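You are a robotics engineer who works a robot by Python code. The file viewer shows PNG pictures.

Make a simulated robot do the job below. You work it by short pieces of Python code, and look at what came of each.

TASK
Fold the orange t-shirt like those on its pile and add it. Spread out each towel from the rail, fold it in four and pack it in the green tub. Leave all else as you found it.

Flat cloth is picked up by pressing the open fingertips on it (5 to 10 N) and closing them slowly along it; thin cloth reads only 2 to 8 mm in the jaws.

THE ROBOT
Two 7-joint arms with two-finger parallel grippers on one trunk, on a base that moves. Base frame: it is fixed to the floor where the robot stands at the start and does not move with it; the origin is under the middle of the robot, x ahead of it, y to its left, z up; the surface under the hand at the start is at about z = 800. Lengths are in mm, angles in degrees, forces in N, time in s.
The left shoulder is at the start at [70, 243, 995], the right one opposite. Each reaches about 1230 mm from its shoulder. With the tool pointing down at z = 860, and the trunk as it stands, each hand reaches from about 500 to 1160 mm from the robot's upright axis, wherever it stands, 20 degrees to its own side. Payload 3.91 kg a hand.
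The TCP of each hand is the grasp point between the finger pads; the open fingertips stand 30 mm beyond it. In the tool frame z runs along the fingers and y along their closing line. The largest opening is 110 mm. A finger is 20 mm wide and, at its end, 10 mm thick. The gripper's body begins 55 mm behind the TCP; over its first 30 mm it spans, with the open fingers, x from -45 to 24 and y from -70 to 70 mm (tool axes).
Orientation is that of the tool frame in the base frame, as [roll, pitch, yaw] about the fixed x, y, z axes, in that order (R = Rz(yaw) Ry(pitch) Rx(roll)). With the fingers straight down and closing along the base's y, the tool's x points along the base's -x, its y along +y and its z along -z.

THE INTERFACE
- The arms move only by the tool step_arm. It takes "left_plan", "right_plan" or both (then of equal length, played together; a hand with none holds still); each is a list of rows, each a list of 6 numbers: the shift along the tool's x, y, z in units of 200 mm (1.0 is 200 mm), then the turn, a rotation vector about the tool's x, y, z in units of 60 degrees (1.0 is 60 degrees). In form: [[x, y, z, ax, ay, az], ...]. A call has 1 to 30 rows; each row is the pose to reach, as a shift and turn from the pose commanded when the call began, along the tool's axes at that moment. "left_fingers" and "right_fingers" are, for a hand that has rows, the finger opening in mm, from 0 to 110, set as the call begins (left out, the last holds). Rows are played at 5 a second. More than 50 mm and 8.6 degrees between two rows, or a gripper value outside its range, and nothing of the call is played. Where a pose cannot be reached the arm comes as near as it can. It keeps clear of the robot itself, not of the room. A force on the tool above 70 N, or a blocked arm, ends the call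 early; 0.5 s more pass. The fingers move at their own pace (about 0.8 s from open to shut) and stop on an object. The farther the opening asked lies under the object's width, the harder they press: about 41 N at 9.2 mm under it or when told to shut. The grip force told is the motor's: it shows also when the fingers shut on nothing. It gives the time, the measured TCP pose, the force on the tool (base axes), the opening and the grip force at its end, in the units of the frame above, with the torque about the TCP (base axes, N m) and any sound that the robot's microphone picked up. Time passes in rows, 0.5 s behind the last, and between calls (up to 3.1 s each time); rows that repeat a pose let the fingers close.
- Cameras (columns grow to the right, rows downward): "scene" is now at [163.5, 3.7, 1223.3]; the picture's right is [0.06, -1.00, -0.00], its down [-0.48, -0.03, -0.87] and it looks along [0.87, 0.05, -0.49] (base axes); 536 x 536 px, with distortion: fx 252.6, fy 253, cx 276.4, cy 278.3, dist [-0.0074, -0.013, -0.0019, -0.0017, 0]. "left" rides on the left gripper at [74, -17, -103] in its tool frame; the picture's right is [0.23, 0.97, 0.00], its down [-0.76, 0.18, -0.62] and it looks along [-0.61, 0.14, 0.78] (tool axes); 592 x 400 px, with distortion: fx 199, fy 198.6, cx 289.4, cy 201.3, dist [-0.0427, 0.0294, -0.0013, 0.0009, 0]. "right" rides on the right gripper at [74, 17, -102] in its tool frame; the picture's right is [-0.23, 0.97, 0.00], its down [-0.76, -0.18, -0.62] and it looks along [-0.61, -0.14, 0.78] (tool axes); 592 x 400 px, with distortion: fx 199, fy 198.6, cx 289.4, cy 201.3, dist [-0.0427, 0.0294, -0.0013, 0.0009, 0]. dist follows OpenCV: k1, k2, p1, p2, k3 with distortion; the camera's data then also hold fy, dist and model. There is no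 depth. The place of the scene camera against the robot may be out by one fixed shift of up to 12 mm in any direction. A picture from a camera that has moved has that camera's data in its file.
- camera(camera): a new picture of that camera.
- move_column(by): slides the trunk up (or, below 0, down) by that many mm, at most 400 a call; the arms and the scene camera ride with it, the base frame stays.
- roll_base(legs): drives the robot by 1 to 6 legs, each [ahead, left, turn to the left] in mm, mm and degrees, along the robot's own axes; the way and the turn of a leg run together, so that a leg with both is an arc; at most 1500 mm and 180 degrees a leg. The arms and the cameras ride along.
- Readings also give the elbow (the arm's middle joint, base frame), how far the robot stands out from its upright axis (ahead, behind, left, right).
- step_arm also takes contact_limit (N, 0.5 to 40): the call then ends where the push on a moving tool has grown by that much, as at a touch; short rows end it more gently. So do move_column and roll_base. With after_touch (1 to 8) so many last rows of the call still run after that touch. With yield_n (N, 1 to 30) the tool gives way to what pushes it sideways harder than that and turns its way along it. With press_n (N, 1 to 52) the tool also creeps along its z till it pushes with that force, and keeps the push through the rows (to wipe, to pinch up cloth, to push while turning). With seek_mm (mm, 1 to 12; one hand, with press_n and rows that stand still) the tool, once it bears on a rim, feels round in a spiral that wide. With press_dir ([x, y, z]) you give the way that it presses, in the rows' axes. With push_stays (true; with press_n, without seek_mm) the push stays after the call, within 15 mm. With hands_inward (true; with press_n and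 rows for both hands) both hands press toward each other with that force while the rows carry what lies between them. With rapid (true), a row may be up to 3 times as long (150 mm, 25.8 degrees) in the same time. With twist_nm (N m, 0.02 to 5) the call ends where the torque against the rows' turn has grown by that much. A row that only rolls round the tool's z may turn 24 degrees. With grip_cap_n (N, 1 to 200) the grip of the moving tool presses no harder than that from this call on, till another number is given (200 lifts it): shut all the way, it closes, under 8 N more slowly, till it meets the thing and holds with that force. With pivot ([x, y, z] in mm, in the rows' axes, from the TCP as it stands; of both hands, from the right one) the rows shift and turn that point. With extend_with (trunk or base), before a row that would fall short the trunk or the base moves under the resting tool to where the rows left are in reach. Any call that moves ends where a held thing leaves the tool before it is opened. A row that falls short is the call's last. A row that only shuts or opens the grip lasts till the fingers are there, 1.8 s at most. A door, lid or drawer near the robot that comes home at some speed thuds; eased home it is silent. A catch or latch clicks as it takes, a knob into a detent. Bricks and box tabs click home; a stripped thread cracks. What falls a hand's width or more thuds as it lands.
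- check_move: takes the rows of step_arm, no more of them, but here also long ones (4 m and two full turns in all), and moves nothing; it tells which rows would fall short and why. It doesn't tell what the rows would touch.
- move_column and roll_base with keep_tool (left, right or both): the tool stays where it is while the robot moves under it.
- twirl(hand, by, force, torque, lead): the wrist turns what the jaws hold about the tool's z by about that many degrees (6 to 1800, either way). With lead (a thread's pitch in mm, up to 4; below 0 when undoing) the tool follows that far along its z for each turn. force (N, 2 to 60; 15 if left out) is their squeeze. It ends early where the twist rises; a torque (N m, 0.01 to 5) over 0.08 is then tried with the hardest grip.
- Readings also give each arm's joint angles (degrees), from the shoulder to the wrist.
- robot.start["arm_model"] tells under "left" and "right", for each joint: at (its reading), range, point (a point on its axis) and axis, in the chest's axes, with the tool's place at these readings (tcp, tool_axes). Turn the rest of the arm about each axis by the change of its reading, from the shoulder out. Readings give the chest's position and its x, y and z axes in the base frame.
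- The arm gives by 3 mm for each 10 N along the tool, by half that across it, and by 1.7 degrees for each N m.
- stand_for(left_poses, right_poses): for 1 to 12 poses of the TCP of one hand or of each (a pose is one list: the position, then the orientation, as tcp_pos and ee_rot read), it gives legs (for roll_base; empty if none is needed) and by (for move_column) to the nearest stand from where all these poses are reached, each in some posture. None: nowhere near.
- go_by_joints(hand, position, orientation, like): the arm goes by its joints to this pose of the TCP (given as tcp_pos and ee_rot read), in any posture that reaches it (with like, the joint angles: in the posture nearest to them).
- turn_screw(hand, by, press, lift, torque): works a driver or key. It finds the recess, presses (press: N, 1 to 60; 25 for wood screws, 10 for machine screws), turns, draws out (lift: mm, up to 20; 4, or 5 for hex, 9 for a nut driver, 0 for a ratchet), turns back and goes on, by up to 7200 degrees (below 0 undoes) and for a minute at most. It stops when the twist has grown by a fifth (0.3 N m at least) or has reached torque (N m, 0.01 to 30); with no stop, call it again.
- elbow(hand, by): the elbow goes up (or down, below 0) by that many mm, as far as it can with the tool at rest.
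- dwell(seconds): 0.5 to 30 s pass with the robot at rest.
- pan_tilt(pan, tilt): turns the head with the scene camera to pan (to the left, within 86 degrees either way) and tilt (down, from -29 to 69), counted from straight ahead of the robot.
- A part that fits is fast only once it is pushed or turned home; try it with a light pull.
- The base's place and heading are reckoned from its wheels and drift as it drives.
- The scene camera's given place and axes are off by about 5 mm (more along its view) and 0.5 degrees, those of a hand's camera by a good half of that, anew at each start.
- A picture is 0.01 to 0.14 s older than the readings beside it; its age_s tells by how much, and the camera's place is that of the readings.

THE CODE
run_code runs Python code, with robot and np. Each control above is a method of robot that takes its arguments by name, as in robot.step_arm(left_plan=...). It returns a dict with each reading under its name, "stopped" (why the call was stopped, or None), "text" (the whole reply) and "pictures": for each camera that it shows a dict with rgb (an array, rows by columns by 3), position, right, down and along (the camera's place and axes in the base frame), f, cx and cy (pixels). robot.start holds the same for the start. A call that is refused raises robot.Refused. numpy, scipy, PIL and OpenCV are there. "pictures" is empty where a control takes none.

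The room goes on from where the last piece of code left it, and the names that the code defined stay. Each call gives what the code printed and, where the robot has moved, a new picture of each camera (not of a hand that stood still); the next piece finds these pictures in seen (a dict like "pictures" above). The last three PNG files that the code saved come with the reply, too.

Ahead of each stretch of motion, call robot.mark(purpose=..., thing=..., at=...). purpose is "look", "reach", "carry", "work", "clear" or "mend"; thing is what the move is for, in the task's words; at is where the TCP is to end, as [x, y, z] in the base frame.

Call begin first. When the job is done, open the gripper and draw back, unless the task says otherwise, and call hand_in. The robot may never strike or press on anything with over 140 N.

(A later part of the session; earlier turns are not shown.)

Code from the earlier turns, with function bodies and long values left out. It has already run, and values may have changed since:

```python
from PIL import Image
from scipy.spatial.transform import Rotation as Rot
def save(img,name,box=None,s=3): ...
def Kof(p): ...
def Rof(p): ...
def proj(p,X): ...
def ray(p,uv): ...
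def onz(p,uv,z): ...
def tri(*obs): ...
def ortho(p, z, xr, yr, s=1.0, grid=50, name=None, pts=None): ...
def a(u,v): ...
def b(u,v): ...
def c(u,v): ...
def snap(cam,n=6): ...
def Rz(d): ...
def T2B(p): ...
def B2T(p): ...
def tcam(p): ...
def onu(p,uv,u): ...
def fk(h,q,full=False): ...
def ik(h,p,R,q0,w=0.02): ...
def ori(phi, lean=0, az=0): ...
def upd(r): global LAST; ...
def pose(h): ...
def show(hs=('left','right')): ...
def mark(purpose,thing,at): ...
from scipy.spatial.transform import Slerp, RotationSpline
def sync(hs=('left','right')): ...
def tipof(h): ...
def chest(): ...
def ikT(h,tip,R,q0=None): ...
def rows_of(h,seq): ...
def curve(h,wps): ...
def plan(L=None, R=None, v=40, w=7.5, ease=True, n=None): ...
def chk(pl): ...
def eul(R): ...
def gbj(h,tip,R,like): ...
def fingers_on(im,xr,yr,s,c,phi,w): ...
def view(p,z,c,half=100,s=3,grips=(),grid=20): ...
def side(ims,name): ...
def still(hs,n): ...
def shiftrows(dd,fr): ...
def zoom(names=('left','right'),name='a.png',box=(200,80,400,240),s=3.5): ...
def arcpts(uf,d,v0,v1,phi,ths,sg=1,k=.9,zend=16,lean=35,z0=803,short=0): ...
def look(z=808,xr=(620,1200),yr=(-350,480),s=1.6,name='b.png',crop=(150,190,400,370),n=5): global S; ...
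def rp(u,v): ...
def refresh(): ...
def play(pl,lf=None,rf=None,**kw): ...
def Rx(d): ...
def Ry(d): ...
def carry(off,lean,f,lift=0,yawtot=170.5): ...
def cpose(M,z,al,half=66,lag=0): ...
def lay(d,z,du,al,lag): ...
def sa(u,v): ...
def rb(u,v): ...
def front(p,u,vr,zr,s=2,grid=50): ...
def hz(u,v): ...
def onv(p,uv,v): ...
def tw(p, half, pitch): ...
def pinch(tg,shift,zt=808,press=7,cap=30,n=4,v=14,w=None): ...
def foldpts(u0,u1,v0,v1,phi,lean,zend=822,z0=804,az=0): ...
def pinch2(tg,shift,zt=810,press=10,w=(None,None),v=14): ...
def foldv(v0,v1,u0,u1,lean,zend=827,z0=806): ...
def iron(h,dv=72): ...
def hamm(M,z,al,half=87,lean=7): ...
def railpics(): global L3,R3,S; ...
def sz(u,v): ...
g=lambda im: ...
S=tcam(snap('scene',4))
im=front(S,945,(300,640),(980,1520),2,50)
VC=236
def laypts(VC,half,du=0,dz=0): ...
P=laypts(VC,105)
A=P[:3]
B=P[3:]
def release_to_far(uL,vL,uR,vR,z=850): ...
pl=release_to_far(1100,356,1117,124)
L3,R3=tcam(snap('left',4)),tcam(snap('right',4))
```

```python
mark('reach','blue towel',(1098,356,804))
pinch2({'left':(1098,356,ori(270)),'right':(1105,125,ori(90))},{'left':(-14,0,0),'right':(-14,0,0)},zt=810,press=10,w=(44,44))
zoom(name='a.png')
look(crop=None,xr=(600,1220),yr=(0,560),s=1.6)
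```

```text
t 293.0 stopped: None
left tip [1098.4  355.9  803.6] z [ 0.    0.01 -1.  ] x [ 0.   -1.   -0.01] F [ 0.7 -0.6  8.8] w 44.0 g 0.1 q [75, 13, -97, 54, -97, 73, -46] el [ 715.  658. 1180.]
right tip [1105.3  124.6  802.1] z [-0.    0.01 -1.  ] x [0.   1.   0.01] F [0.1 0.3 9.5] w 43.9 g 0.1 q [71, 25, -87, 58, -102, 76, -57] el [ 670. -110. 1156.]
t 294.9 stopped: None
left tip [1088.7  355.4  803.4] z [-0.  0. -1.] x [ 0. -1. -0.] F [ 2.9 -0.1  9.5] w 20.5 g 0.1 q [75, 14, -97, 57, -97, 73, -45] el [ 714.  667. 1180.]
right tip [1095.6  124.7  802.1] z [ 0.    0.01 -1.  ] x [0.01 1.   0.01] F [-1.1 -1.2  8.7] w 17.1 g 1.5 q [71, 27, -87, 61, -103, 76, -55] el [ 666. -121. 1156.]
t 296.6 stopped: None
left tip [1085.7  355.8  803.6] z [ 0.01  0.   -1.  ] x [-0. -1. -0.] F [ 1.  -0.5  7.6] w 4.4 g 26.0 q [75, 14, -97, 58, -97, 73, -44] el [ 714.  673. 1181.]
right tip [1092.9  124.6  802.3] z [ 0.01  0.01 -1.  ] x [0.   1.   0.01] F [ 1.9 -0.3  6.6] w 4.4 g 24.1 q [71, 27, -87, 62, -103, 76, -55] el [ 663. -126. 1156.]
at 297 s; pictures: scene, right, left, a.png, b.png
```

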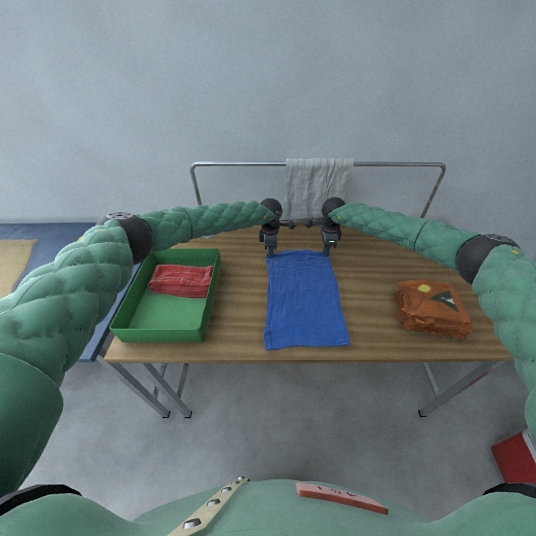

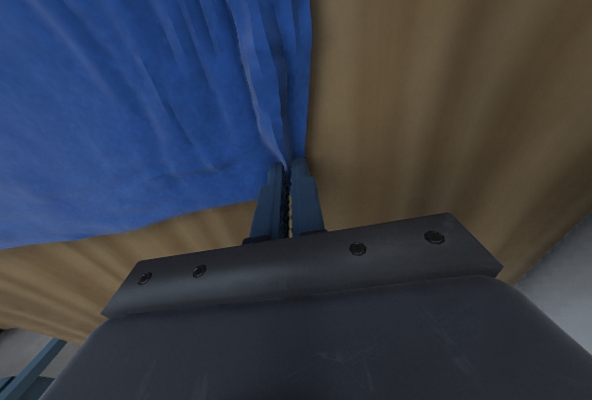

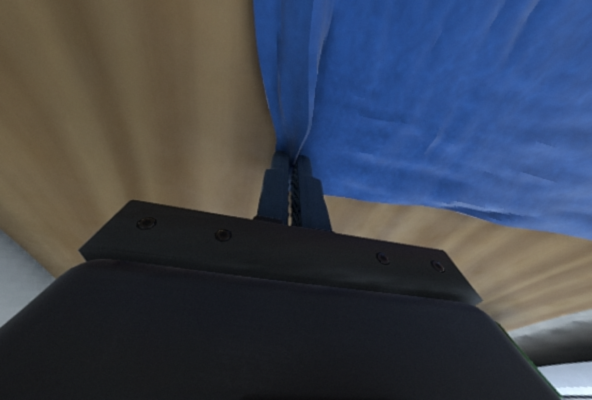

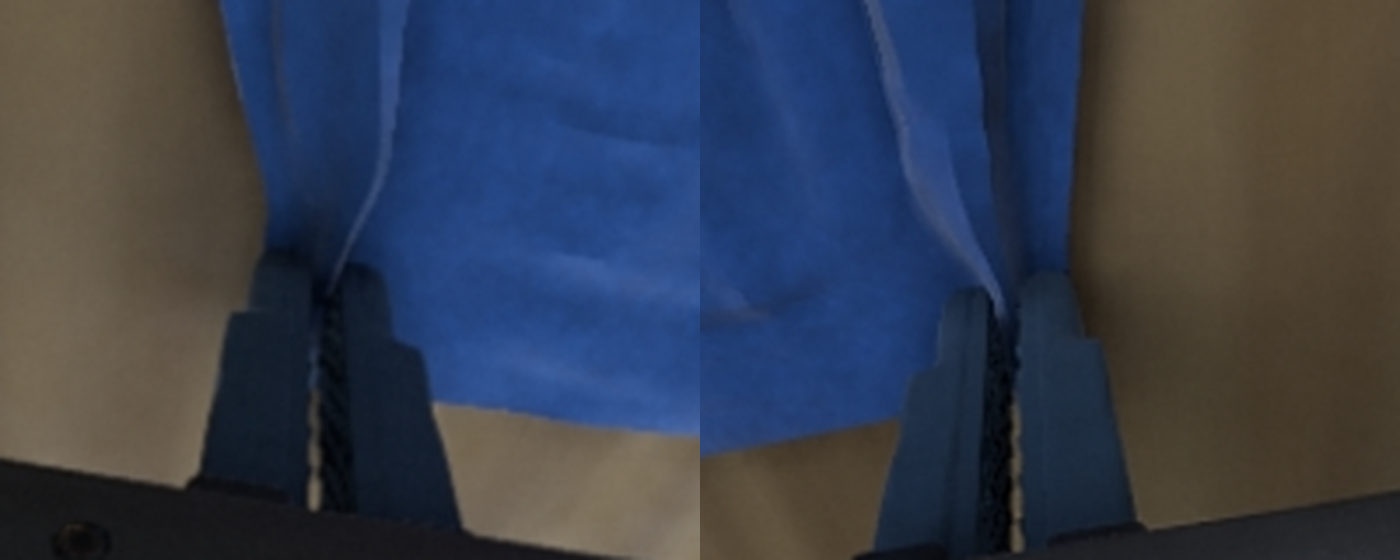

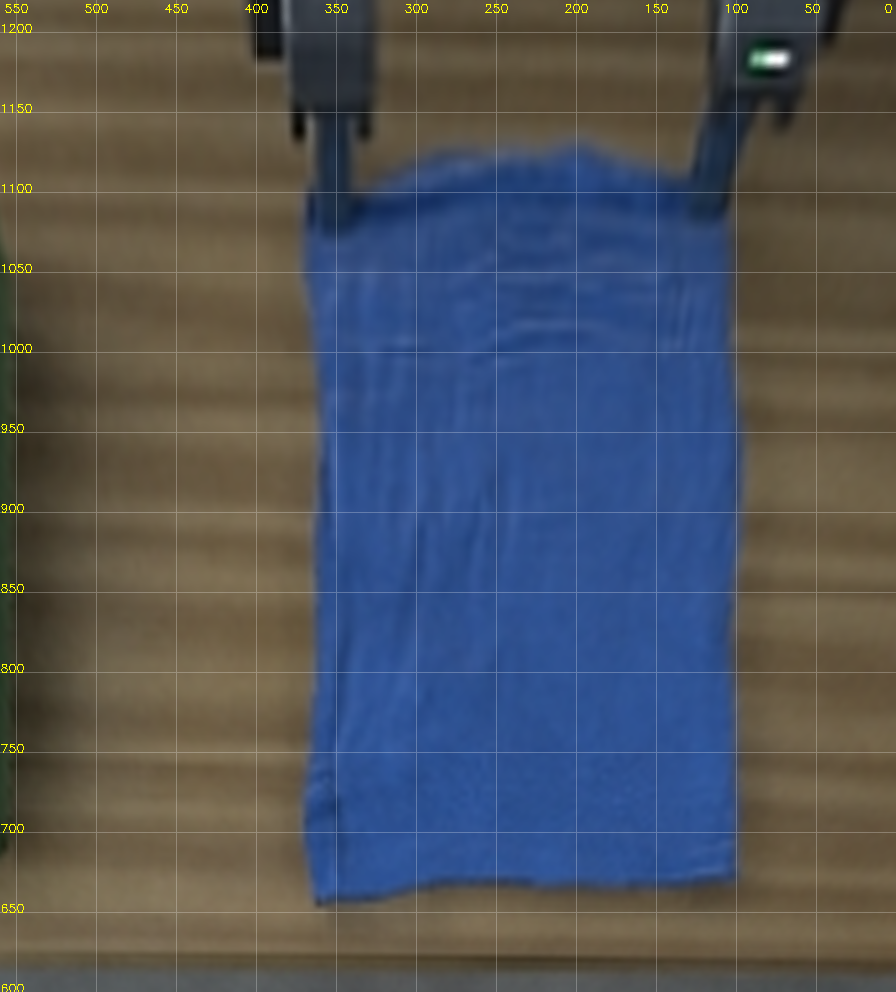

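```python
pL,_=tipof('left'); pR,_=tipof('right')
pl=plan(L=foldpts(pL[0],703,pL[1],353,270,22,zend=819),R=foldpts(pR[0],716,pR[1],122,90,22,zend=819),v=[16,28,32,32,32,28,20,12])
r=chk(pl)
if 'every row' in r['text']:
    mark('work','blue towel',(703,353,819))
    play(pl); show()
    look(crop=(205,250,380,375),xr=(600,1000),yr=(0,480),s=2.2)
    zoom(name='c.png')
```

```text
rows 23 every row is in reach
t 302.1 stopped: None
left tip [701.7 353.3 814.9] z [ 0.38  0.   -0.93] x [ 0. -1. -0.] F [0.2 0.3 0.8] w 4.3 g 25.5 q [72, 32, -109, 124, -142, 80, 13] el [ 649.  833. 1164.]
right tip [714.2 122.  814.7] z [ 0.37  0.   -0.93] x [-0.  1.  0.] F [-0.4 -0.4  0. ] w 4.4 g 24.4 q [59, 56, -94, 128, -146, 74, -8] el [ 475. -339. 1147.]
at 302 s; pictures: scene, right, left, a.png, b.png, c.png
```

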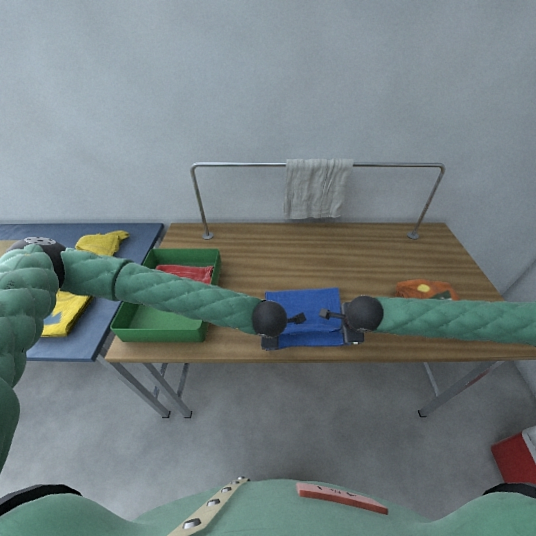

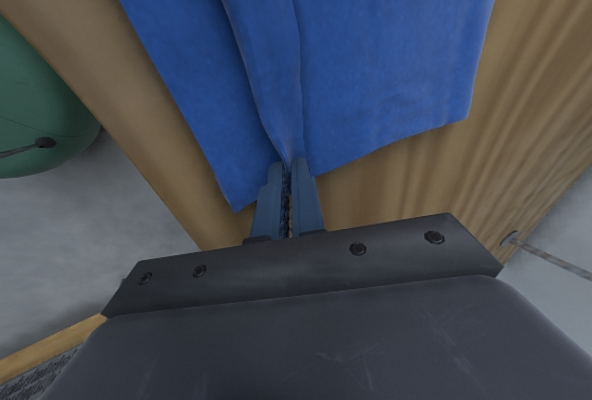

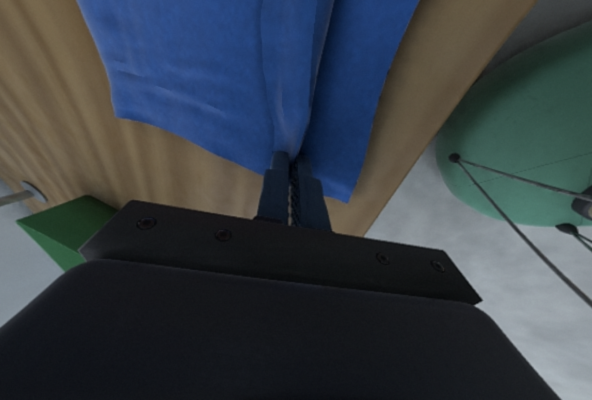

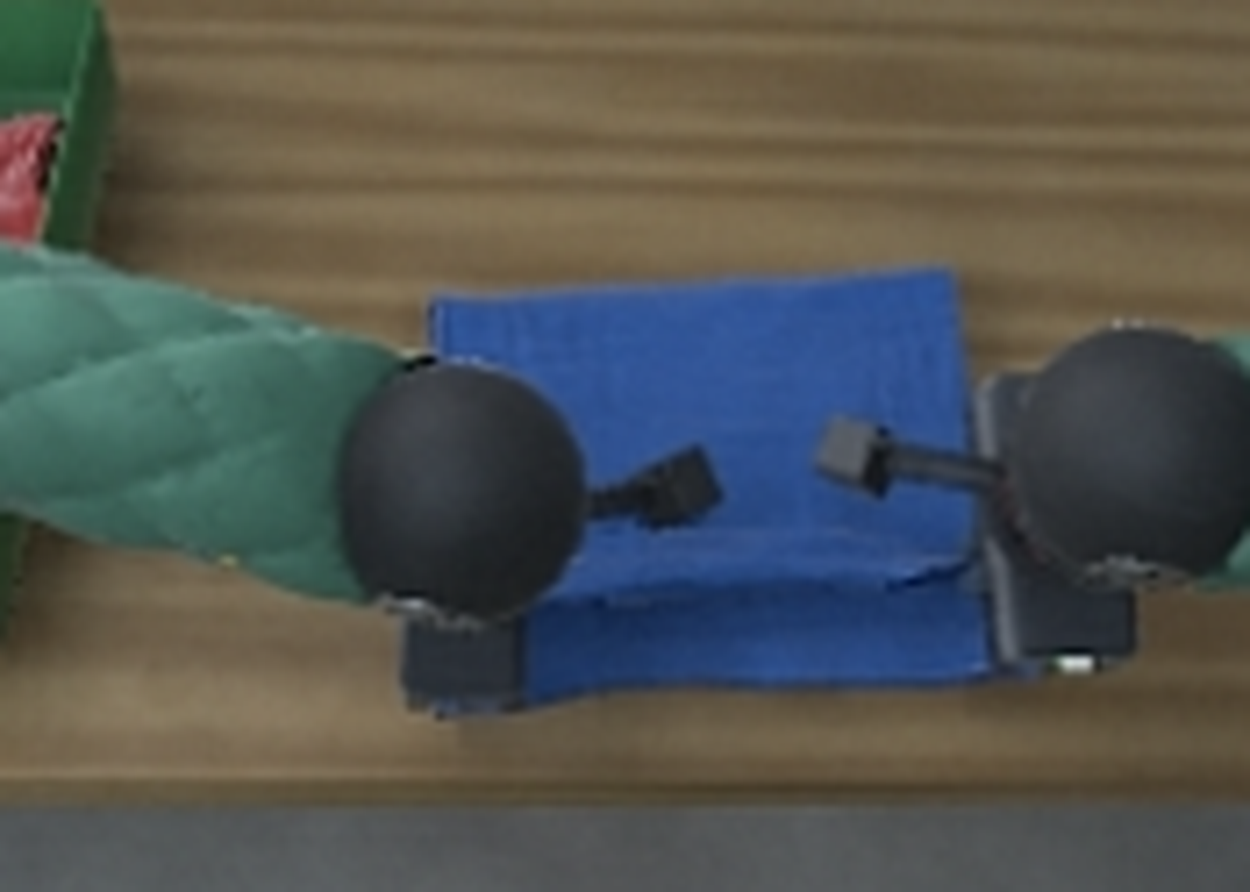

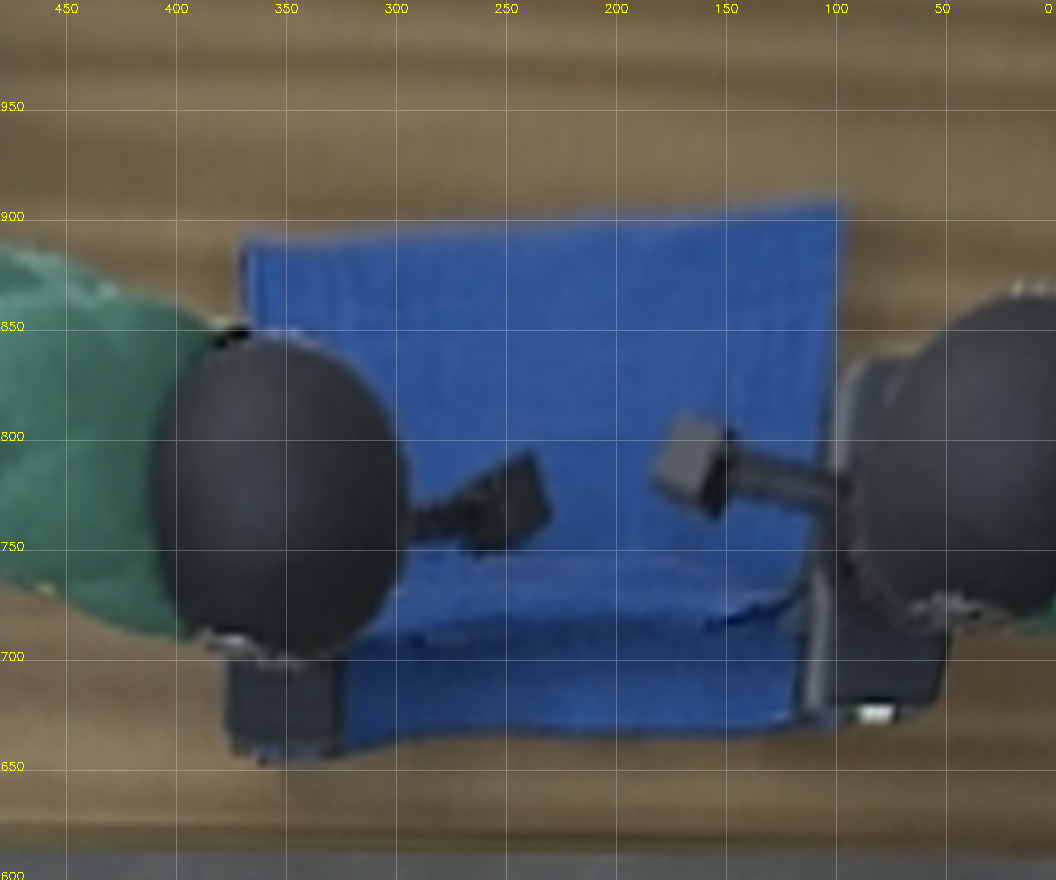

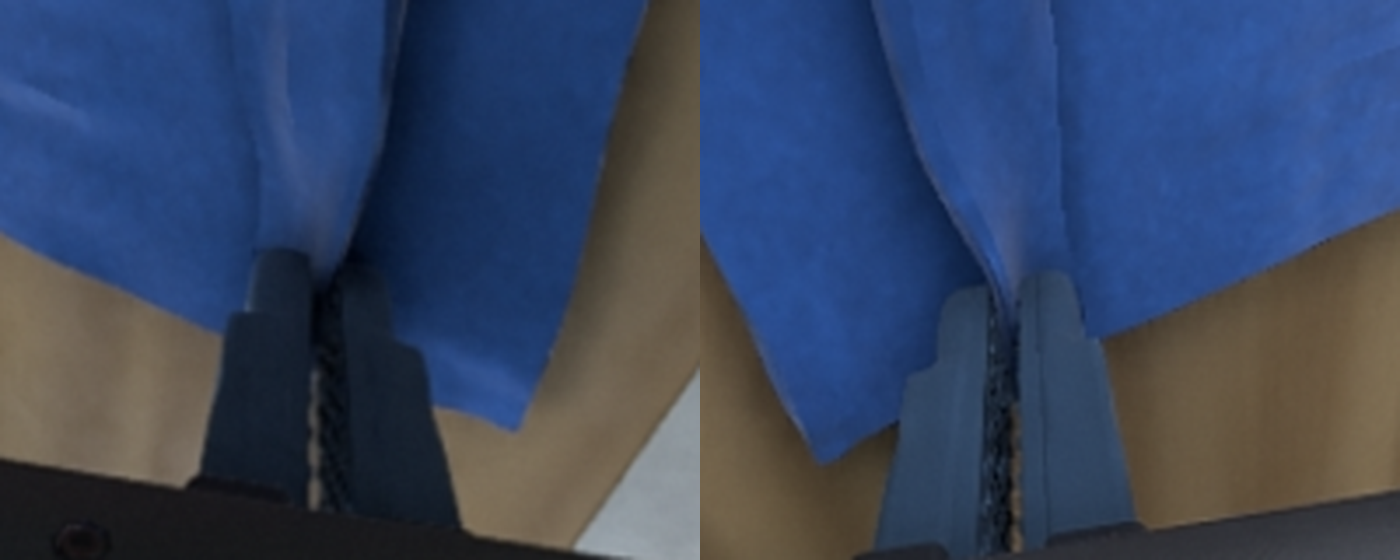

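```python
print({h:(tipof(h)[0].round(1)) for h in ('left','right')})
def unroll(h,phi,uend,lean0=22,zs=810.5):
    p,_=tipof(h)
    return [((p[0]+5,p[1],819),ori(phi,lean0*.55,0)),((p[0]+8,p[1],814),ori(phi)),((p[0]+2,p[1],zs),ori(phi)),(((p[0]+uend)/2,p[1],zs),ori(phi)),((uend,p[1],zs),ori(phi)),((uend-4,p[1],835),ori(phi))]
pl=plan(L=unroll('left',270,636),R=unroll('right',90,648),v=[10,10,8,14,14,16],w=7)
r=chk(pl)
if 'every row' in r['text']:
    mark('work','blue towel',(636,353,810))
    play(pl,lf=34,rf=34); show()
    look(crop=(205,250,380,375),xr=(600,1000),yr=(0,480),s=2.2)
    L3,R3=tcam(snap('left',4)),tcam(snap('right',4))
    side([view(L3,807,(690,320),90,3.5),view(R3,807,(700,160),90,3.5)],'c.png')
```

```text
{'left': array([703., 353., 819.]), 'right': array([716., 122., 819.])}
rows 13 every row is in reach
t 305.6 stopped: None
left tip [630.7 352.1 830.9] z [ 0.  0. -1.] x [-0. -1. -0.] F [ 0.2  0.4 -0.3] w 34.3 g 0.1 q [73, 33, -106, 125, -117, 78, 7] el [ 650.  839. 1174.]
right tip [642.7 122.4 830.2] z [ 0.    0.01 -1.  ] x [0.   1.   0.01] F [-0.6 -0.2 -0.5] w 34.4 g 0.1 q [63, 56, -94, 129, -120, 79, -14] el [ 483. -341. 1167.]
at 306 s; pictures: scene, right, left, a.png, b.png, c.png
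```

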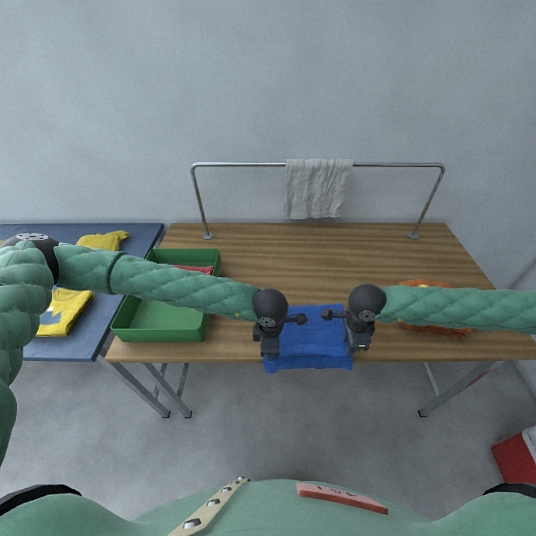

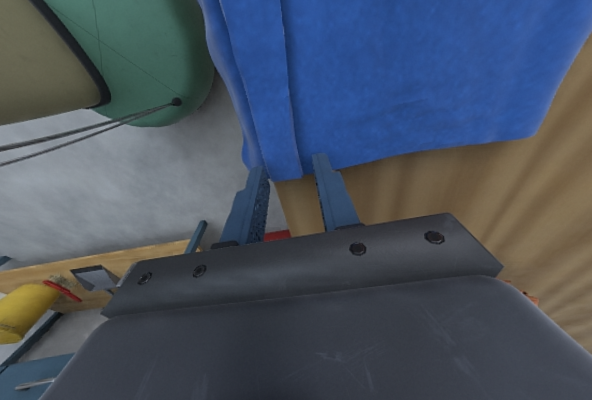

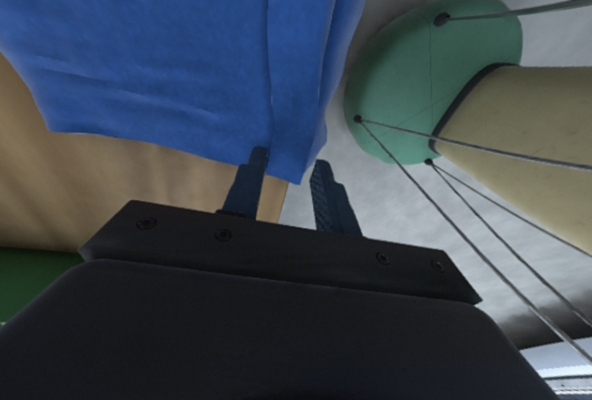

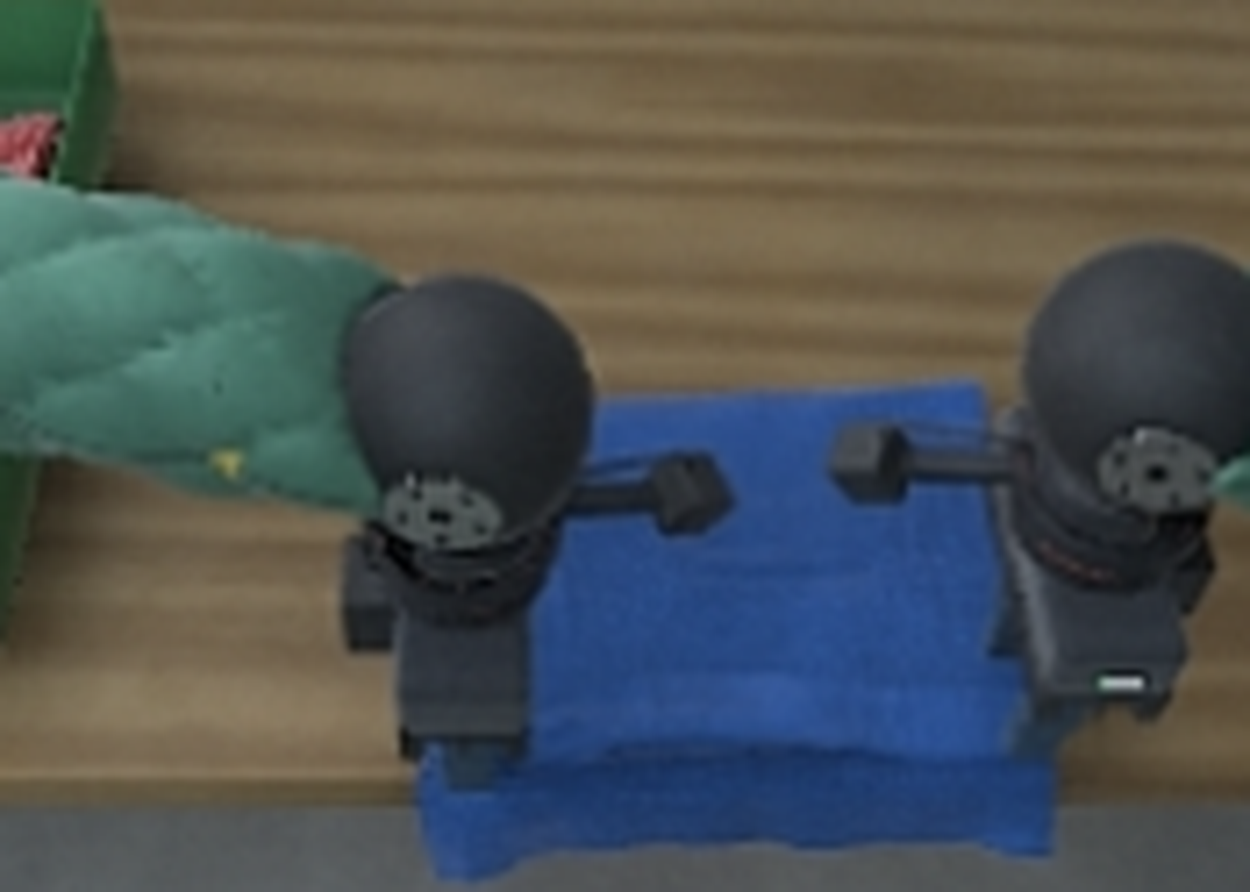

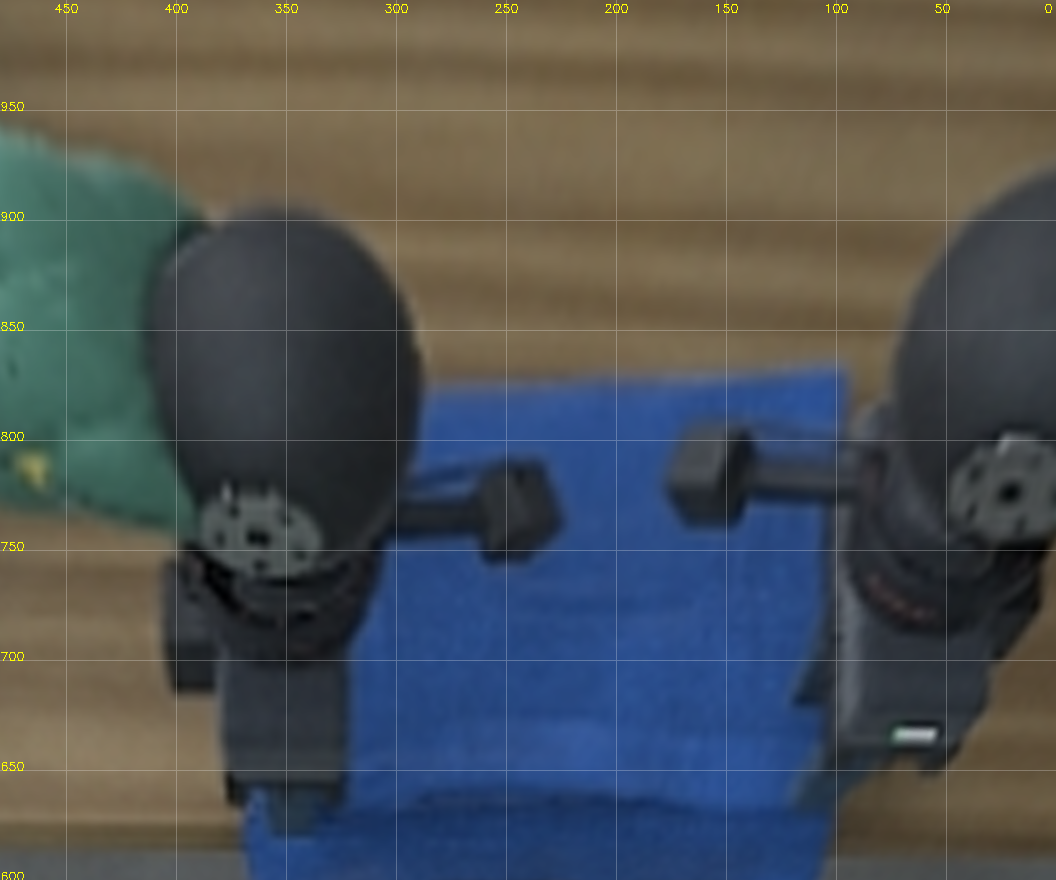

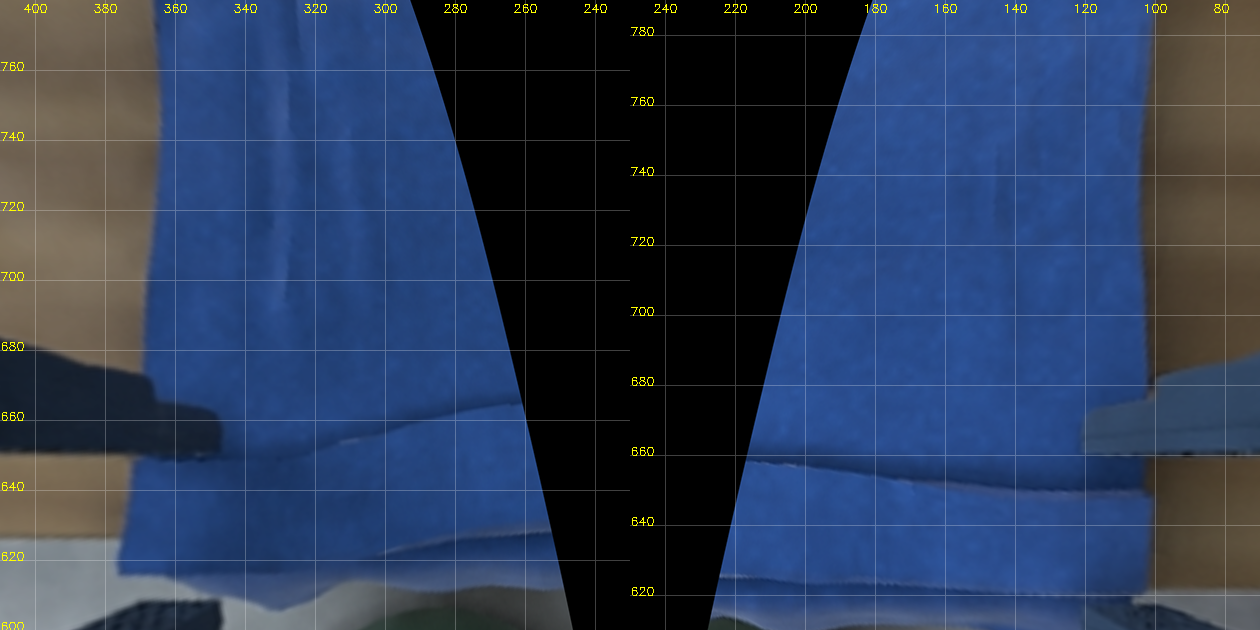

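```python
sync()
SL,SR=ori(270,2,180),ori(90,2,180)
mark('mend','blue towel',(666,352,806))
pl=plan(L=[((655,352,826),SL),((667,352,812),SL)],R=[((660,122,826),SR),((668,122,812),SR)],v=12)
play(pl,lf=4,rf=4)
play(still(('left','right'),4),press_n=4); show()
zoom(name='a.png',box=(180,60,420,240),s=2.9)
```

```text
t 310.2 stopped: None
left tip [667.2 353.  808. ] z [-0.03  0.   -1.  ] x [-0. -1. -0.] F [-0.1 -0.5  2.8] w 3.4 g 0.1 q [72, 33, -106, 119, -114, 76, 1] el [ 649.  836. 1168.]
right tip [667.9 121.8 808.1] z [-0.03 -0.   -1.  ] x [ 0.  1. -0.] F [ 0.1 -0.7  2.8] w 4.0 g 0.0 q [62, 54, -94, 124, -118, 78, -17] el [ 495. -329. 1158.]
at 310 s; pictures: scene, right, left, a.png
```

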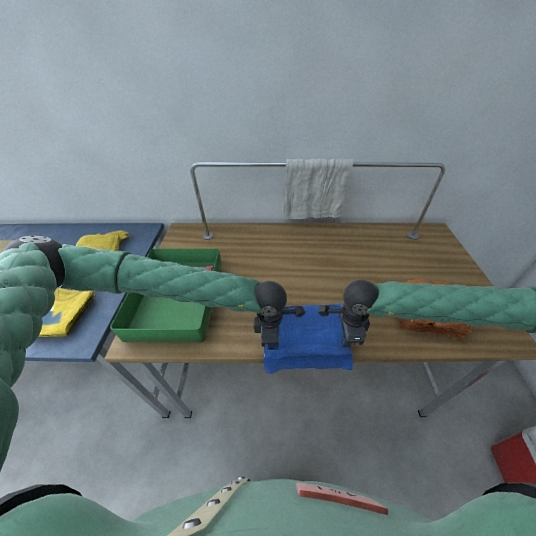

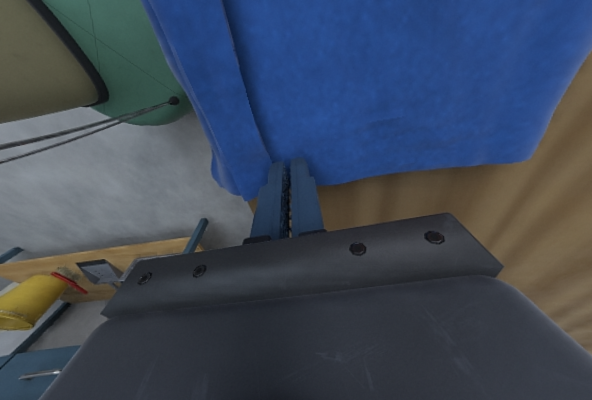

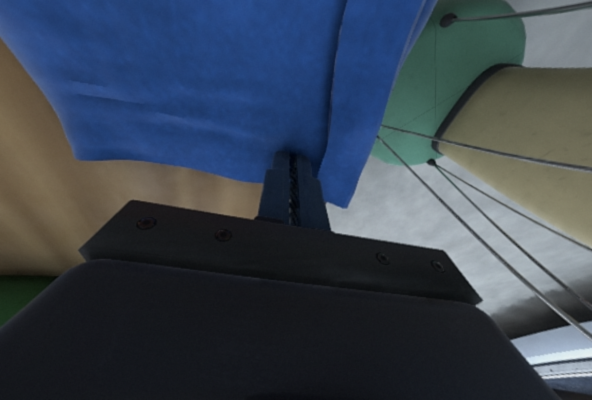

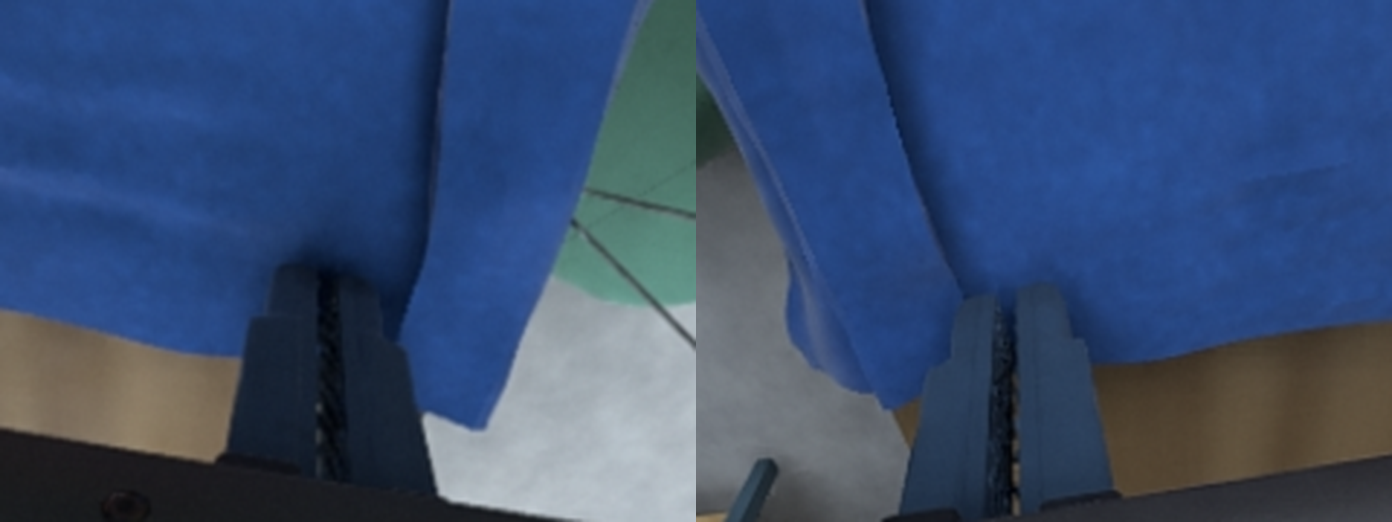

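```python
mark('mend','blue towel',(625,353,809))
play(shiftrows({'left':(-42,0,1.4),'right':(-42,0,1.4)},[.45,.85,1,1]),lf=90,rf=90,press_n=4); show()
zoom(name='a.png',box=(150,20,450,240),s=2.3)
look(crop=None,xr=(540,940),yr=(0,480),s=2.2)
```

```text
t 311.3 stopped: None
left tip [625.6 352.4 808.3] z [-0.03  0.   -1.  ] x [-0. -1. -0.] F [1.  0.4 3.4] w 90.5 g 0.4 q [71, 33, -106, 123, -117, 78, 6] el [ 644.  839. 1157.]
right tip [626.1 122.  807.8] z [-0.03  0.   -1.  ] x [0. 1. 0.] F [-0.9 -1.4  2.6] w 89.5 g 0.0 q [60, 56, -95, 129, -120, 79, -14] el [ 478. -339. 1154.]
at 313 s; pictures: scene, right, left, a.png, b.png
```

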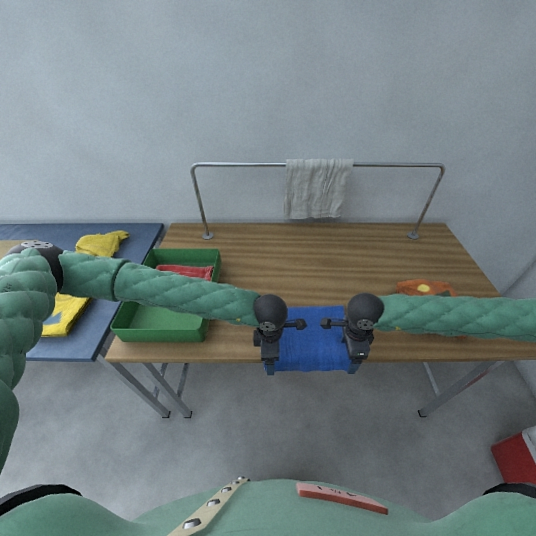

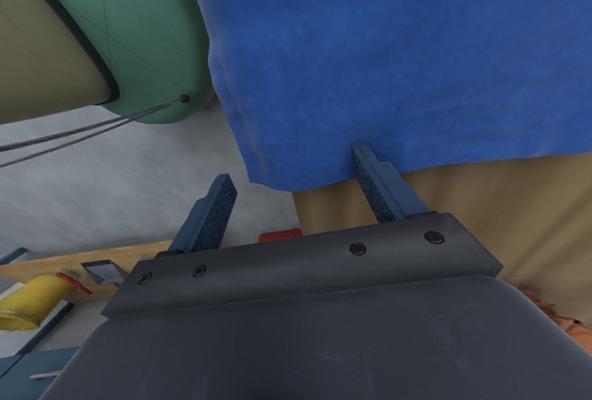

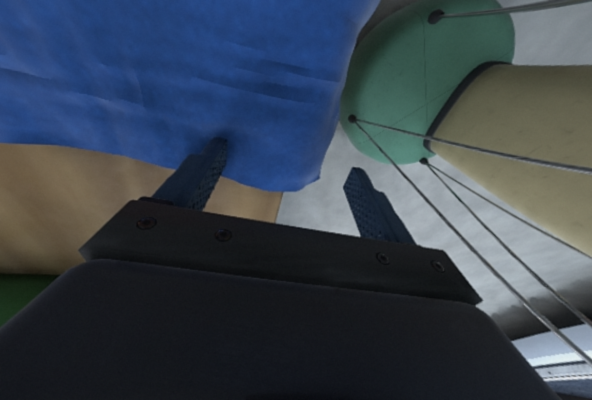

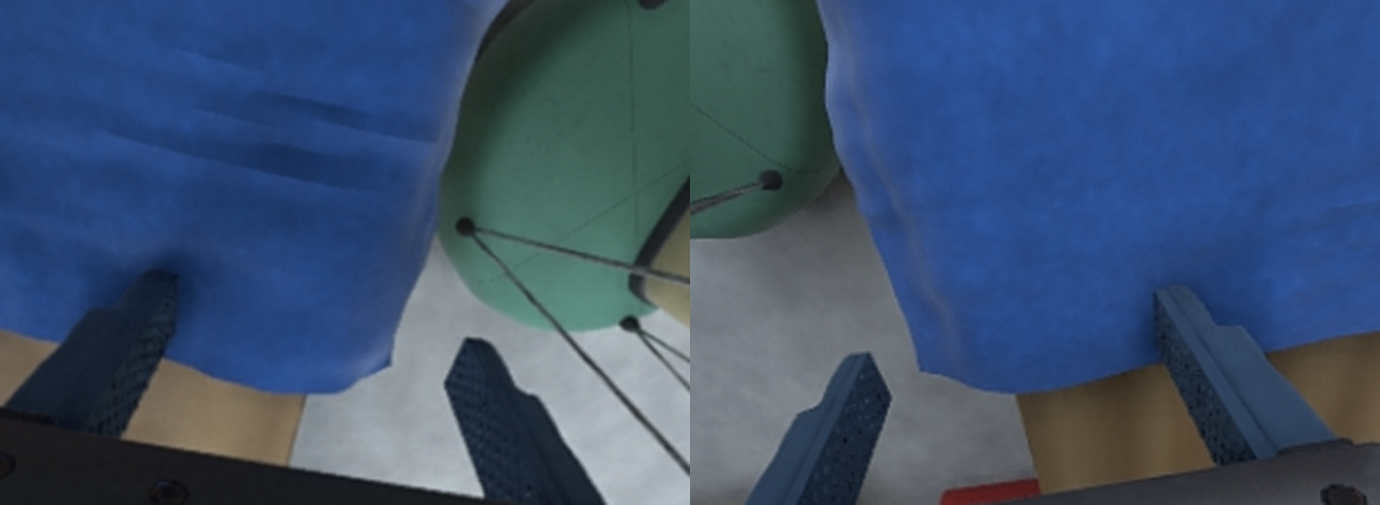

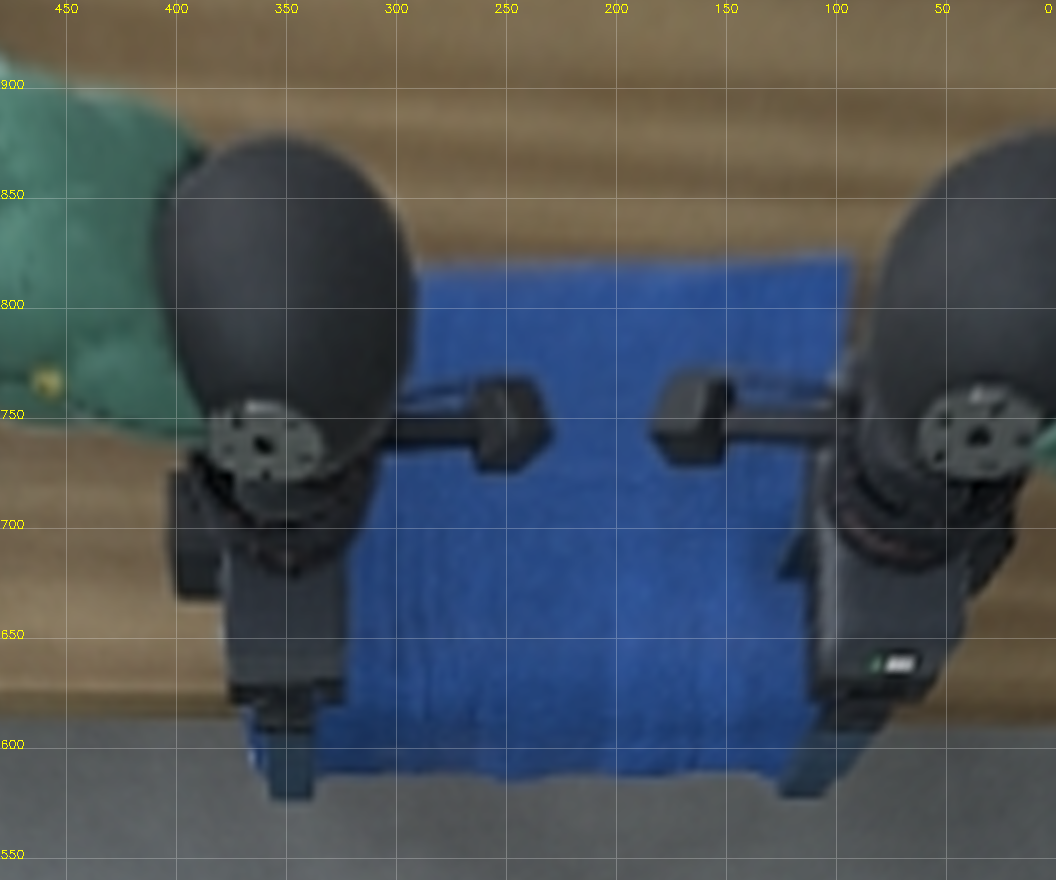

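```python
mark('mend','blue towel',(830,353,808))
pl=plan(L=[((628,352,822),SL),((700,350,826),ori(270)),((744,349,813),ori(270))],R=[((628,122,822),SR),((702,121,826),ori(90)),((746,120,813),ori(90))],v=[14,32,24])
play(pl)
play(still(('left','right'),3),press_n=4); show()
play(shiftrows({'left':(90,0,0),'right':(84,0,0)},[.08,.22,.4,.58,.76,.9,1]),press_n=4); show()
look(crop=(205,250,380,375),xr=(600,1000),yr=(0,480),s=2.2)
L3,R3=tcam(snap('left',4)),tcam(snap('right',4))
side([view(L3,808,(790,320),140,2.3),view(R3,808,(790,160),140,2.3)],'c.png')
```

```text
t 315.6 stopped: None
left tip [743.2 349.3 809.8] z [-0. -0. -1.] x [ 0. -1.  0.] F [-0.5 -0.6  2.2] w 90.3 g 0.0 q [74, 32, -104, 112, -112, 75, -5] el [ 658.  826. 1177.]
right tip [745.4 120.1 808.2] z [-0. -0. -1.] x [-0.01  1.   -0.  ] F [-0.9 -0.2  2. ] w 89.5 g 0.0 q [64, 52, -92, 116, -116, 78, -23] el [ 519. -311. 1158.]
t 317.4 stopped: None
left tip [833.9 349.8 808.4] z [-0. -0. -1.] x [ 0. -1.  0.] F [-1.7  0.1  3.5] w 90.3 g 0.0 q [74, 29, -101, 100, -108, 74, -14] el [ 670.  805. 1181.]
right tip [829.6 120.2 807. ] z [-0. -0. -1.] x [-0.01  1.   -0.  ] F [-1.9  0.4  2.7] w 89.5 g 0.1 q [65, 47, -90, 106, -112, 78, -30] el [ 551. -282. 1156.]
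at 317 s; pictures: scene, right, left, a.png, b.png, c.png
```

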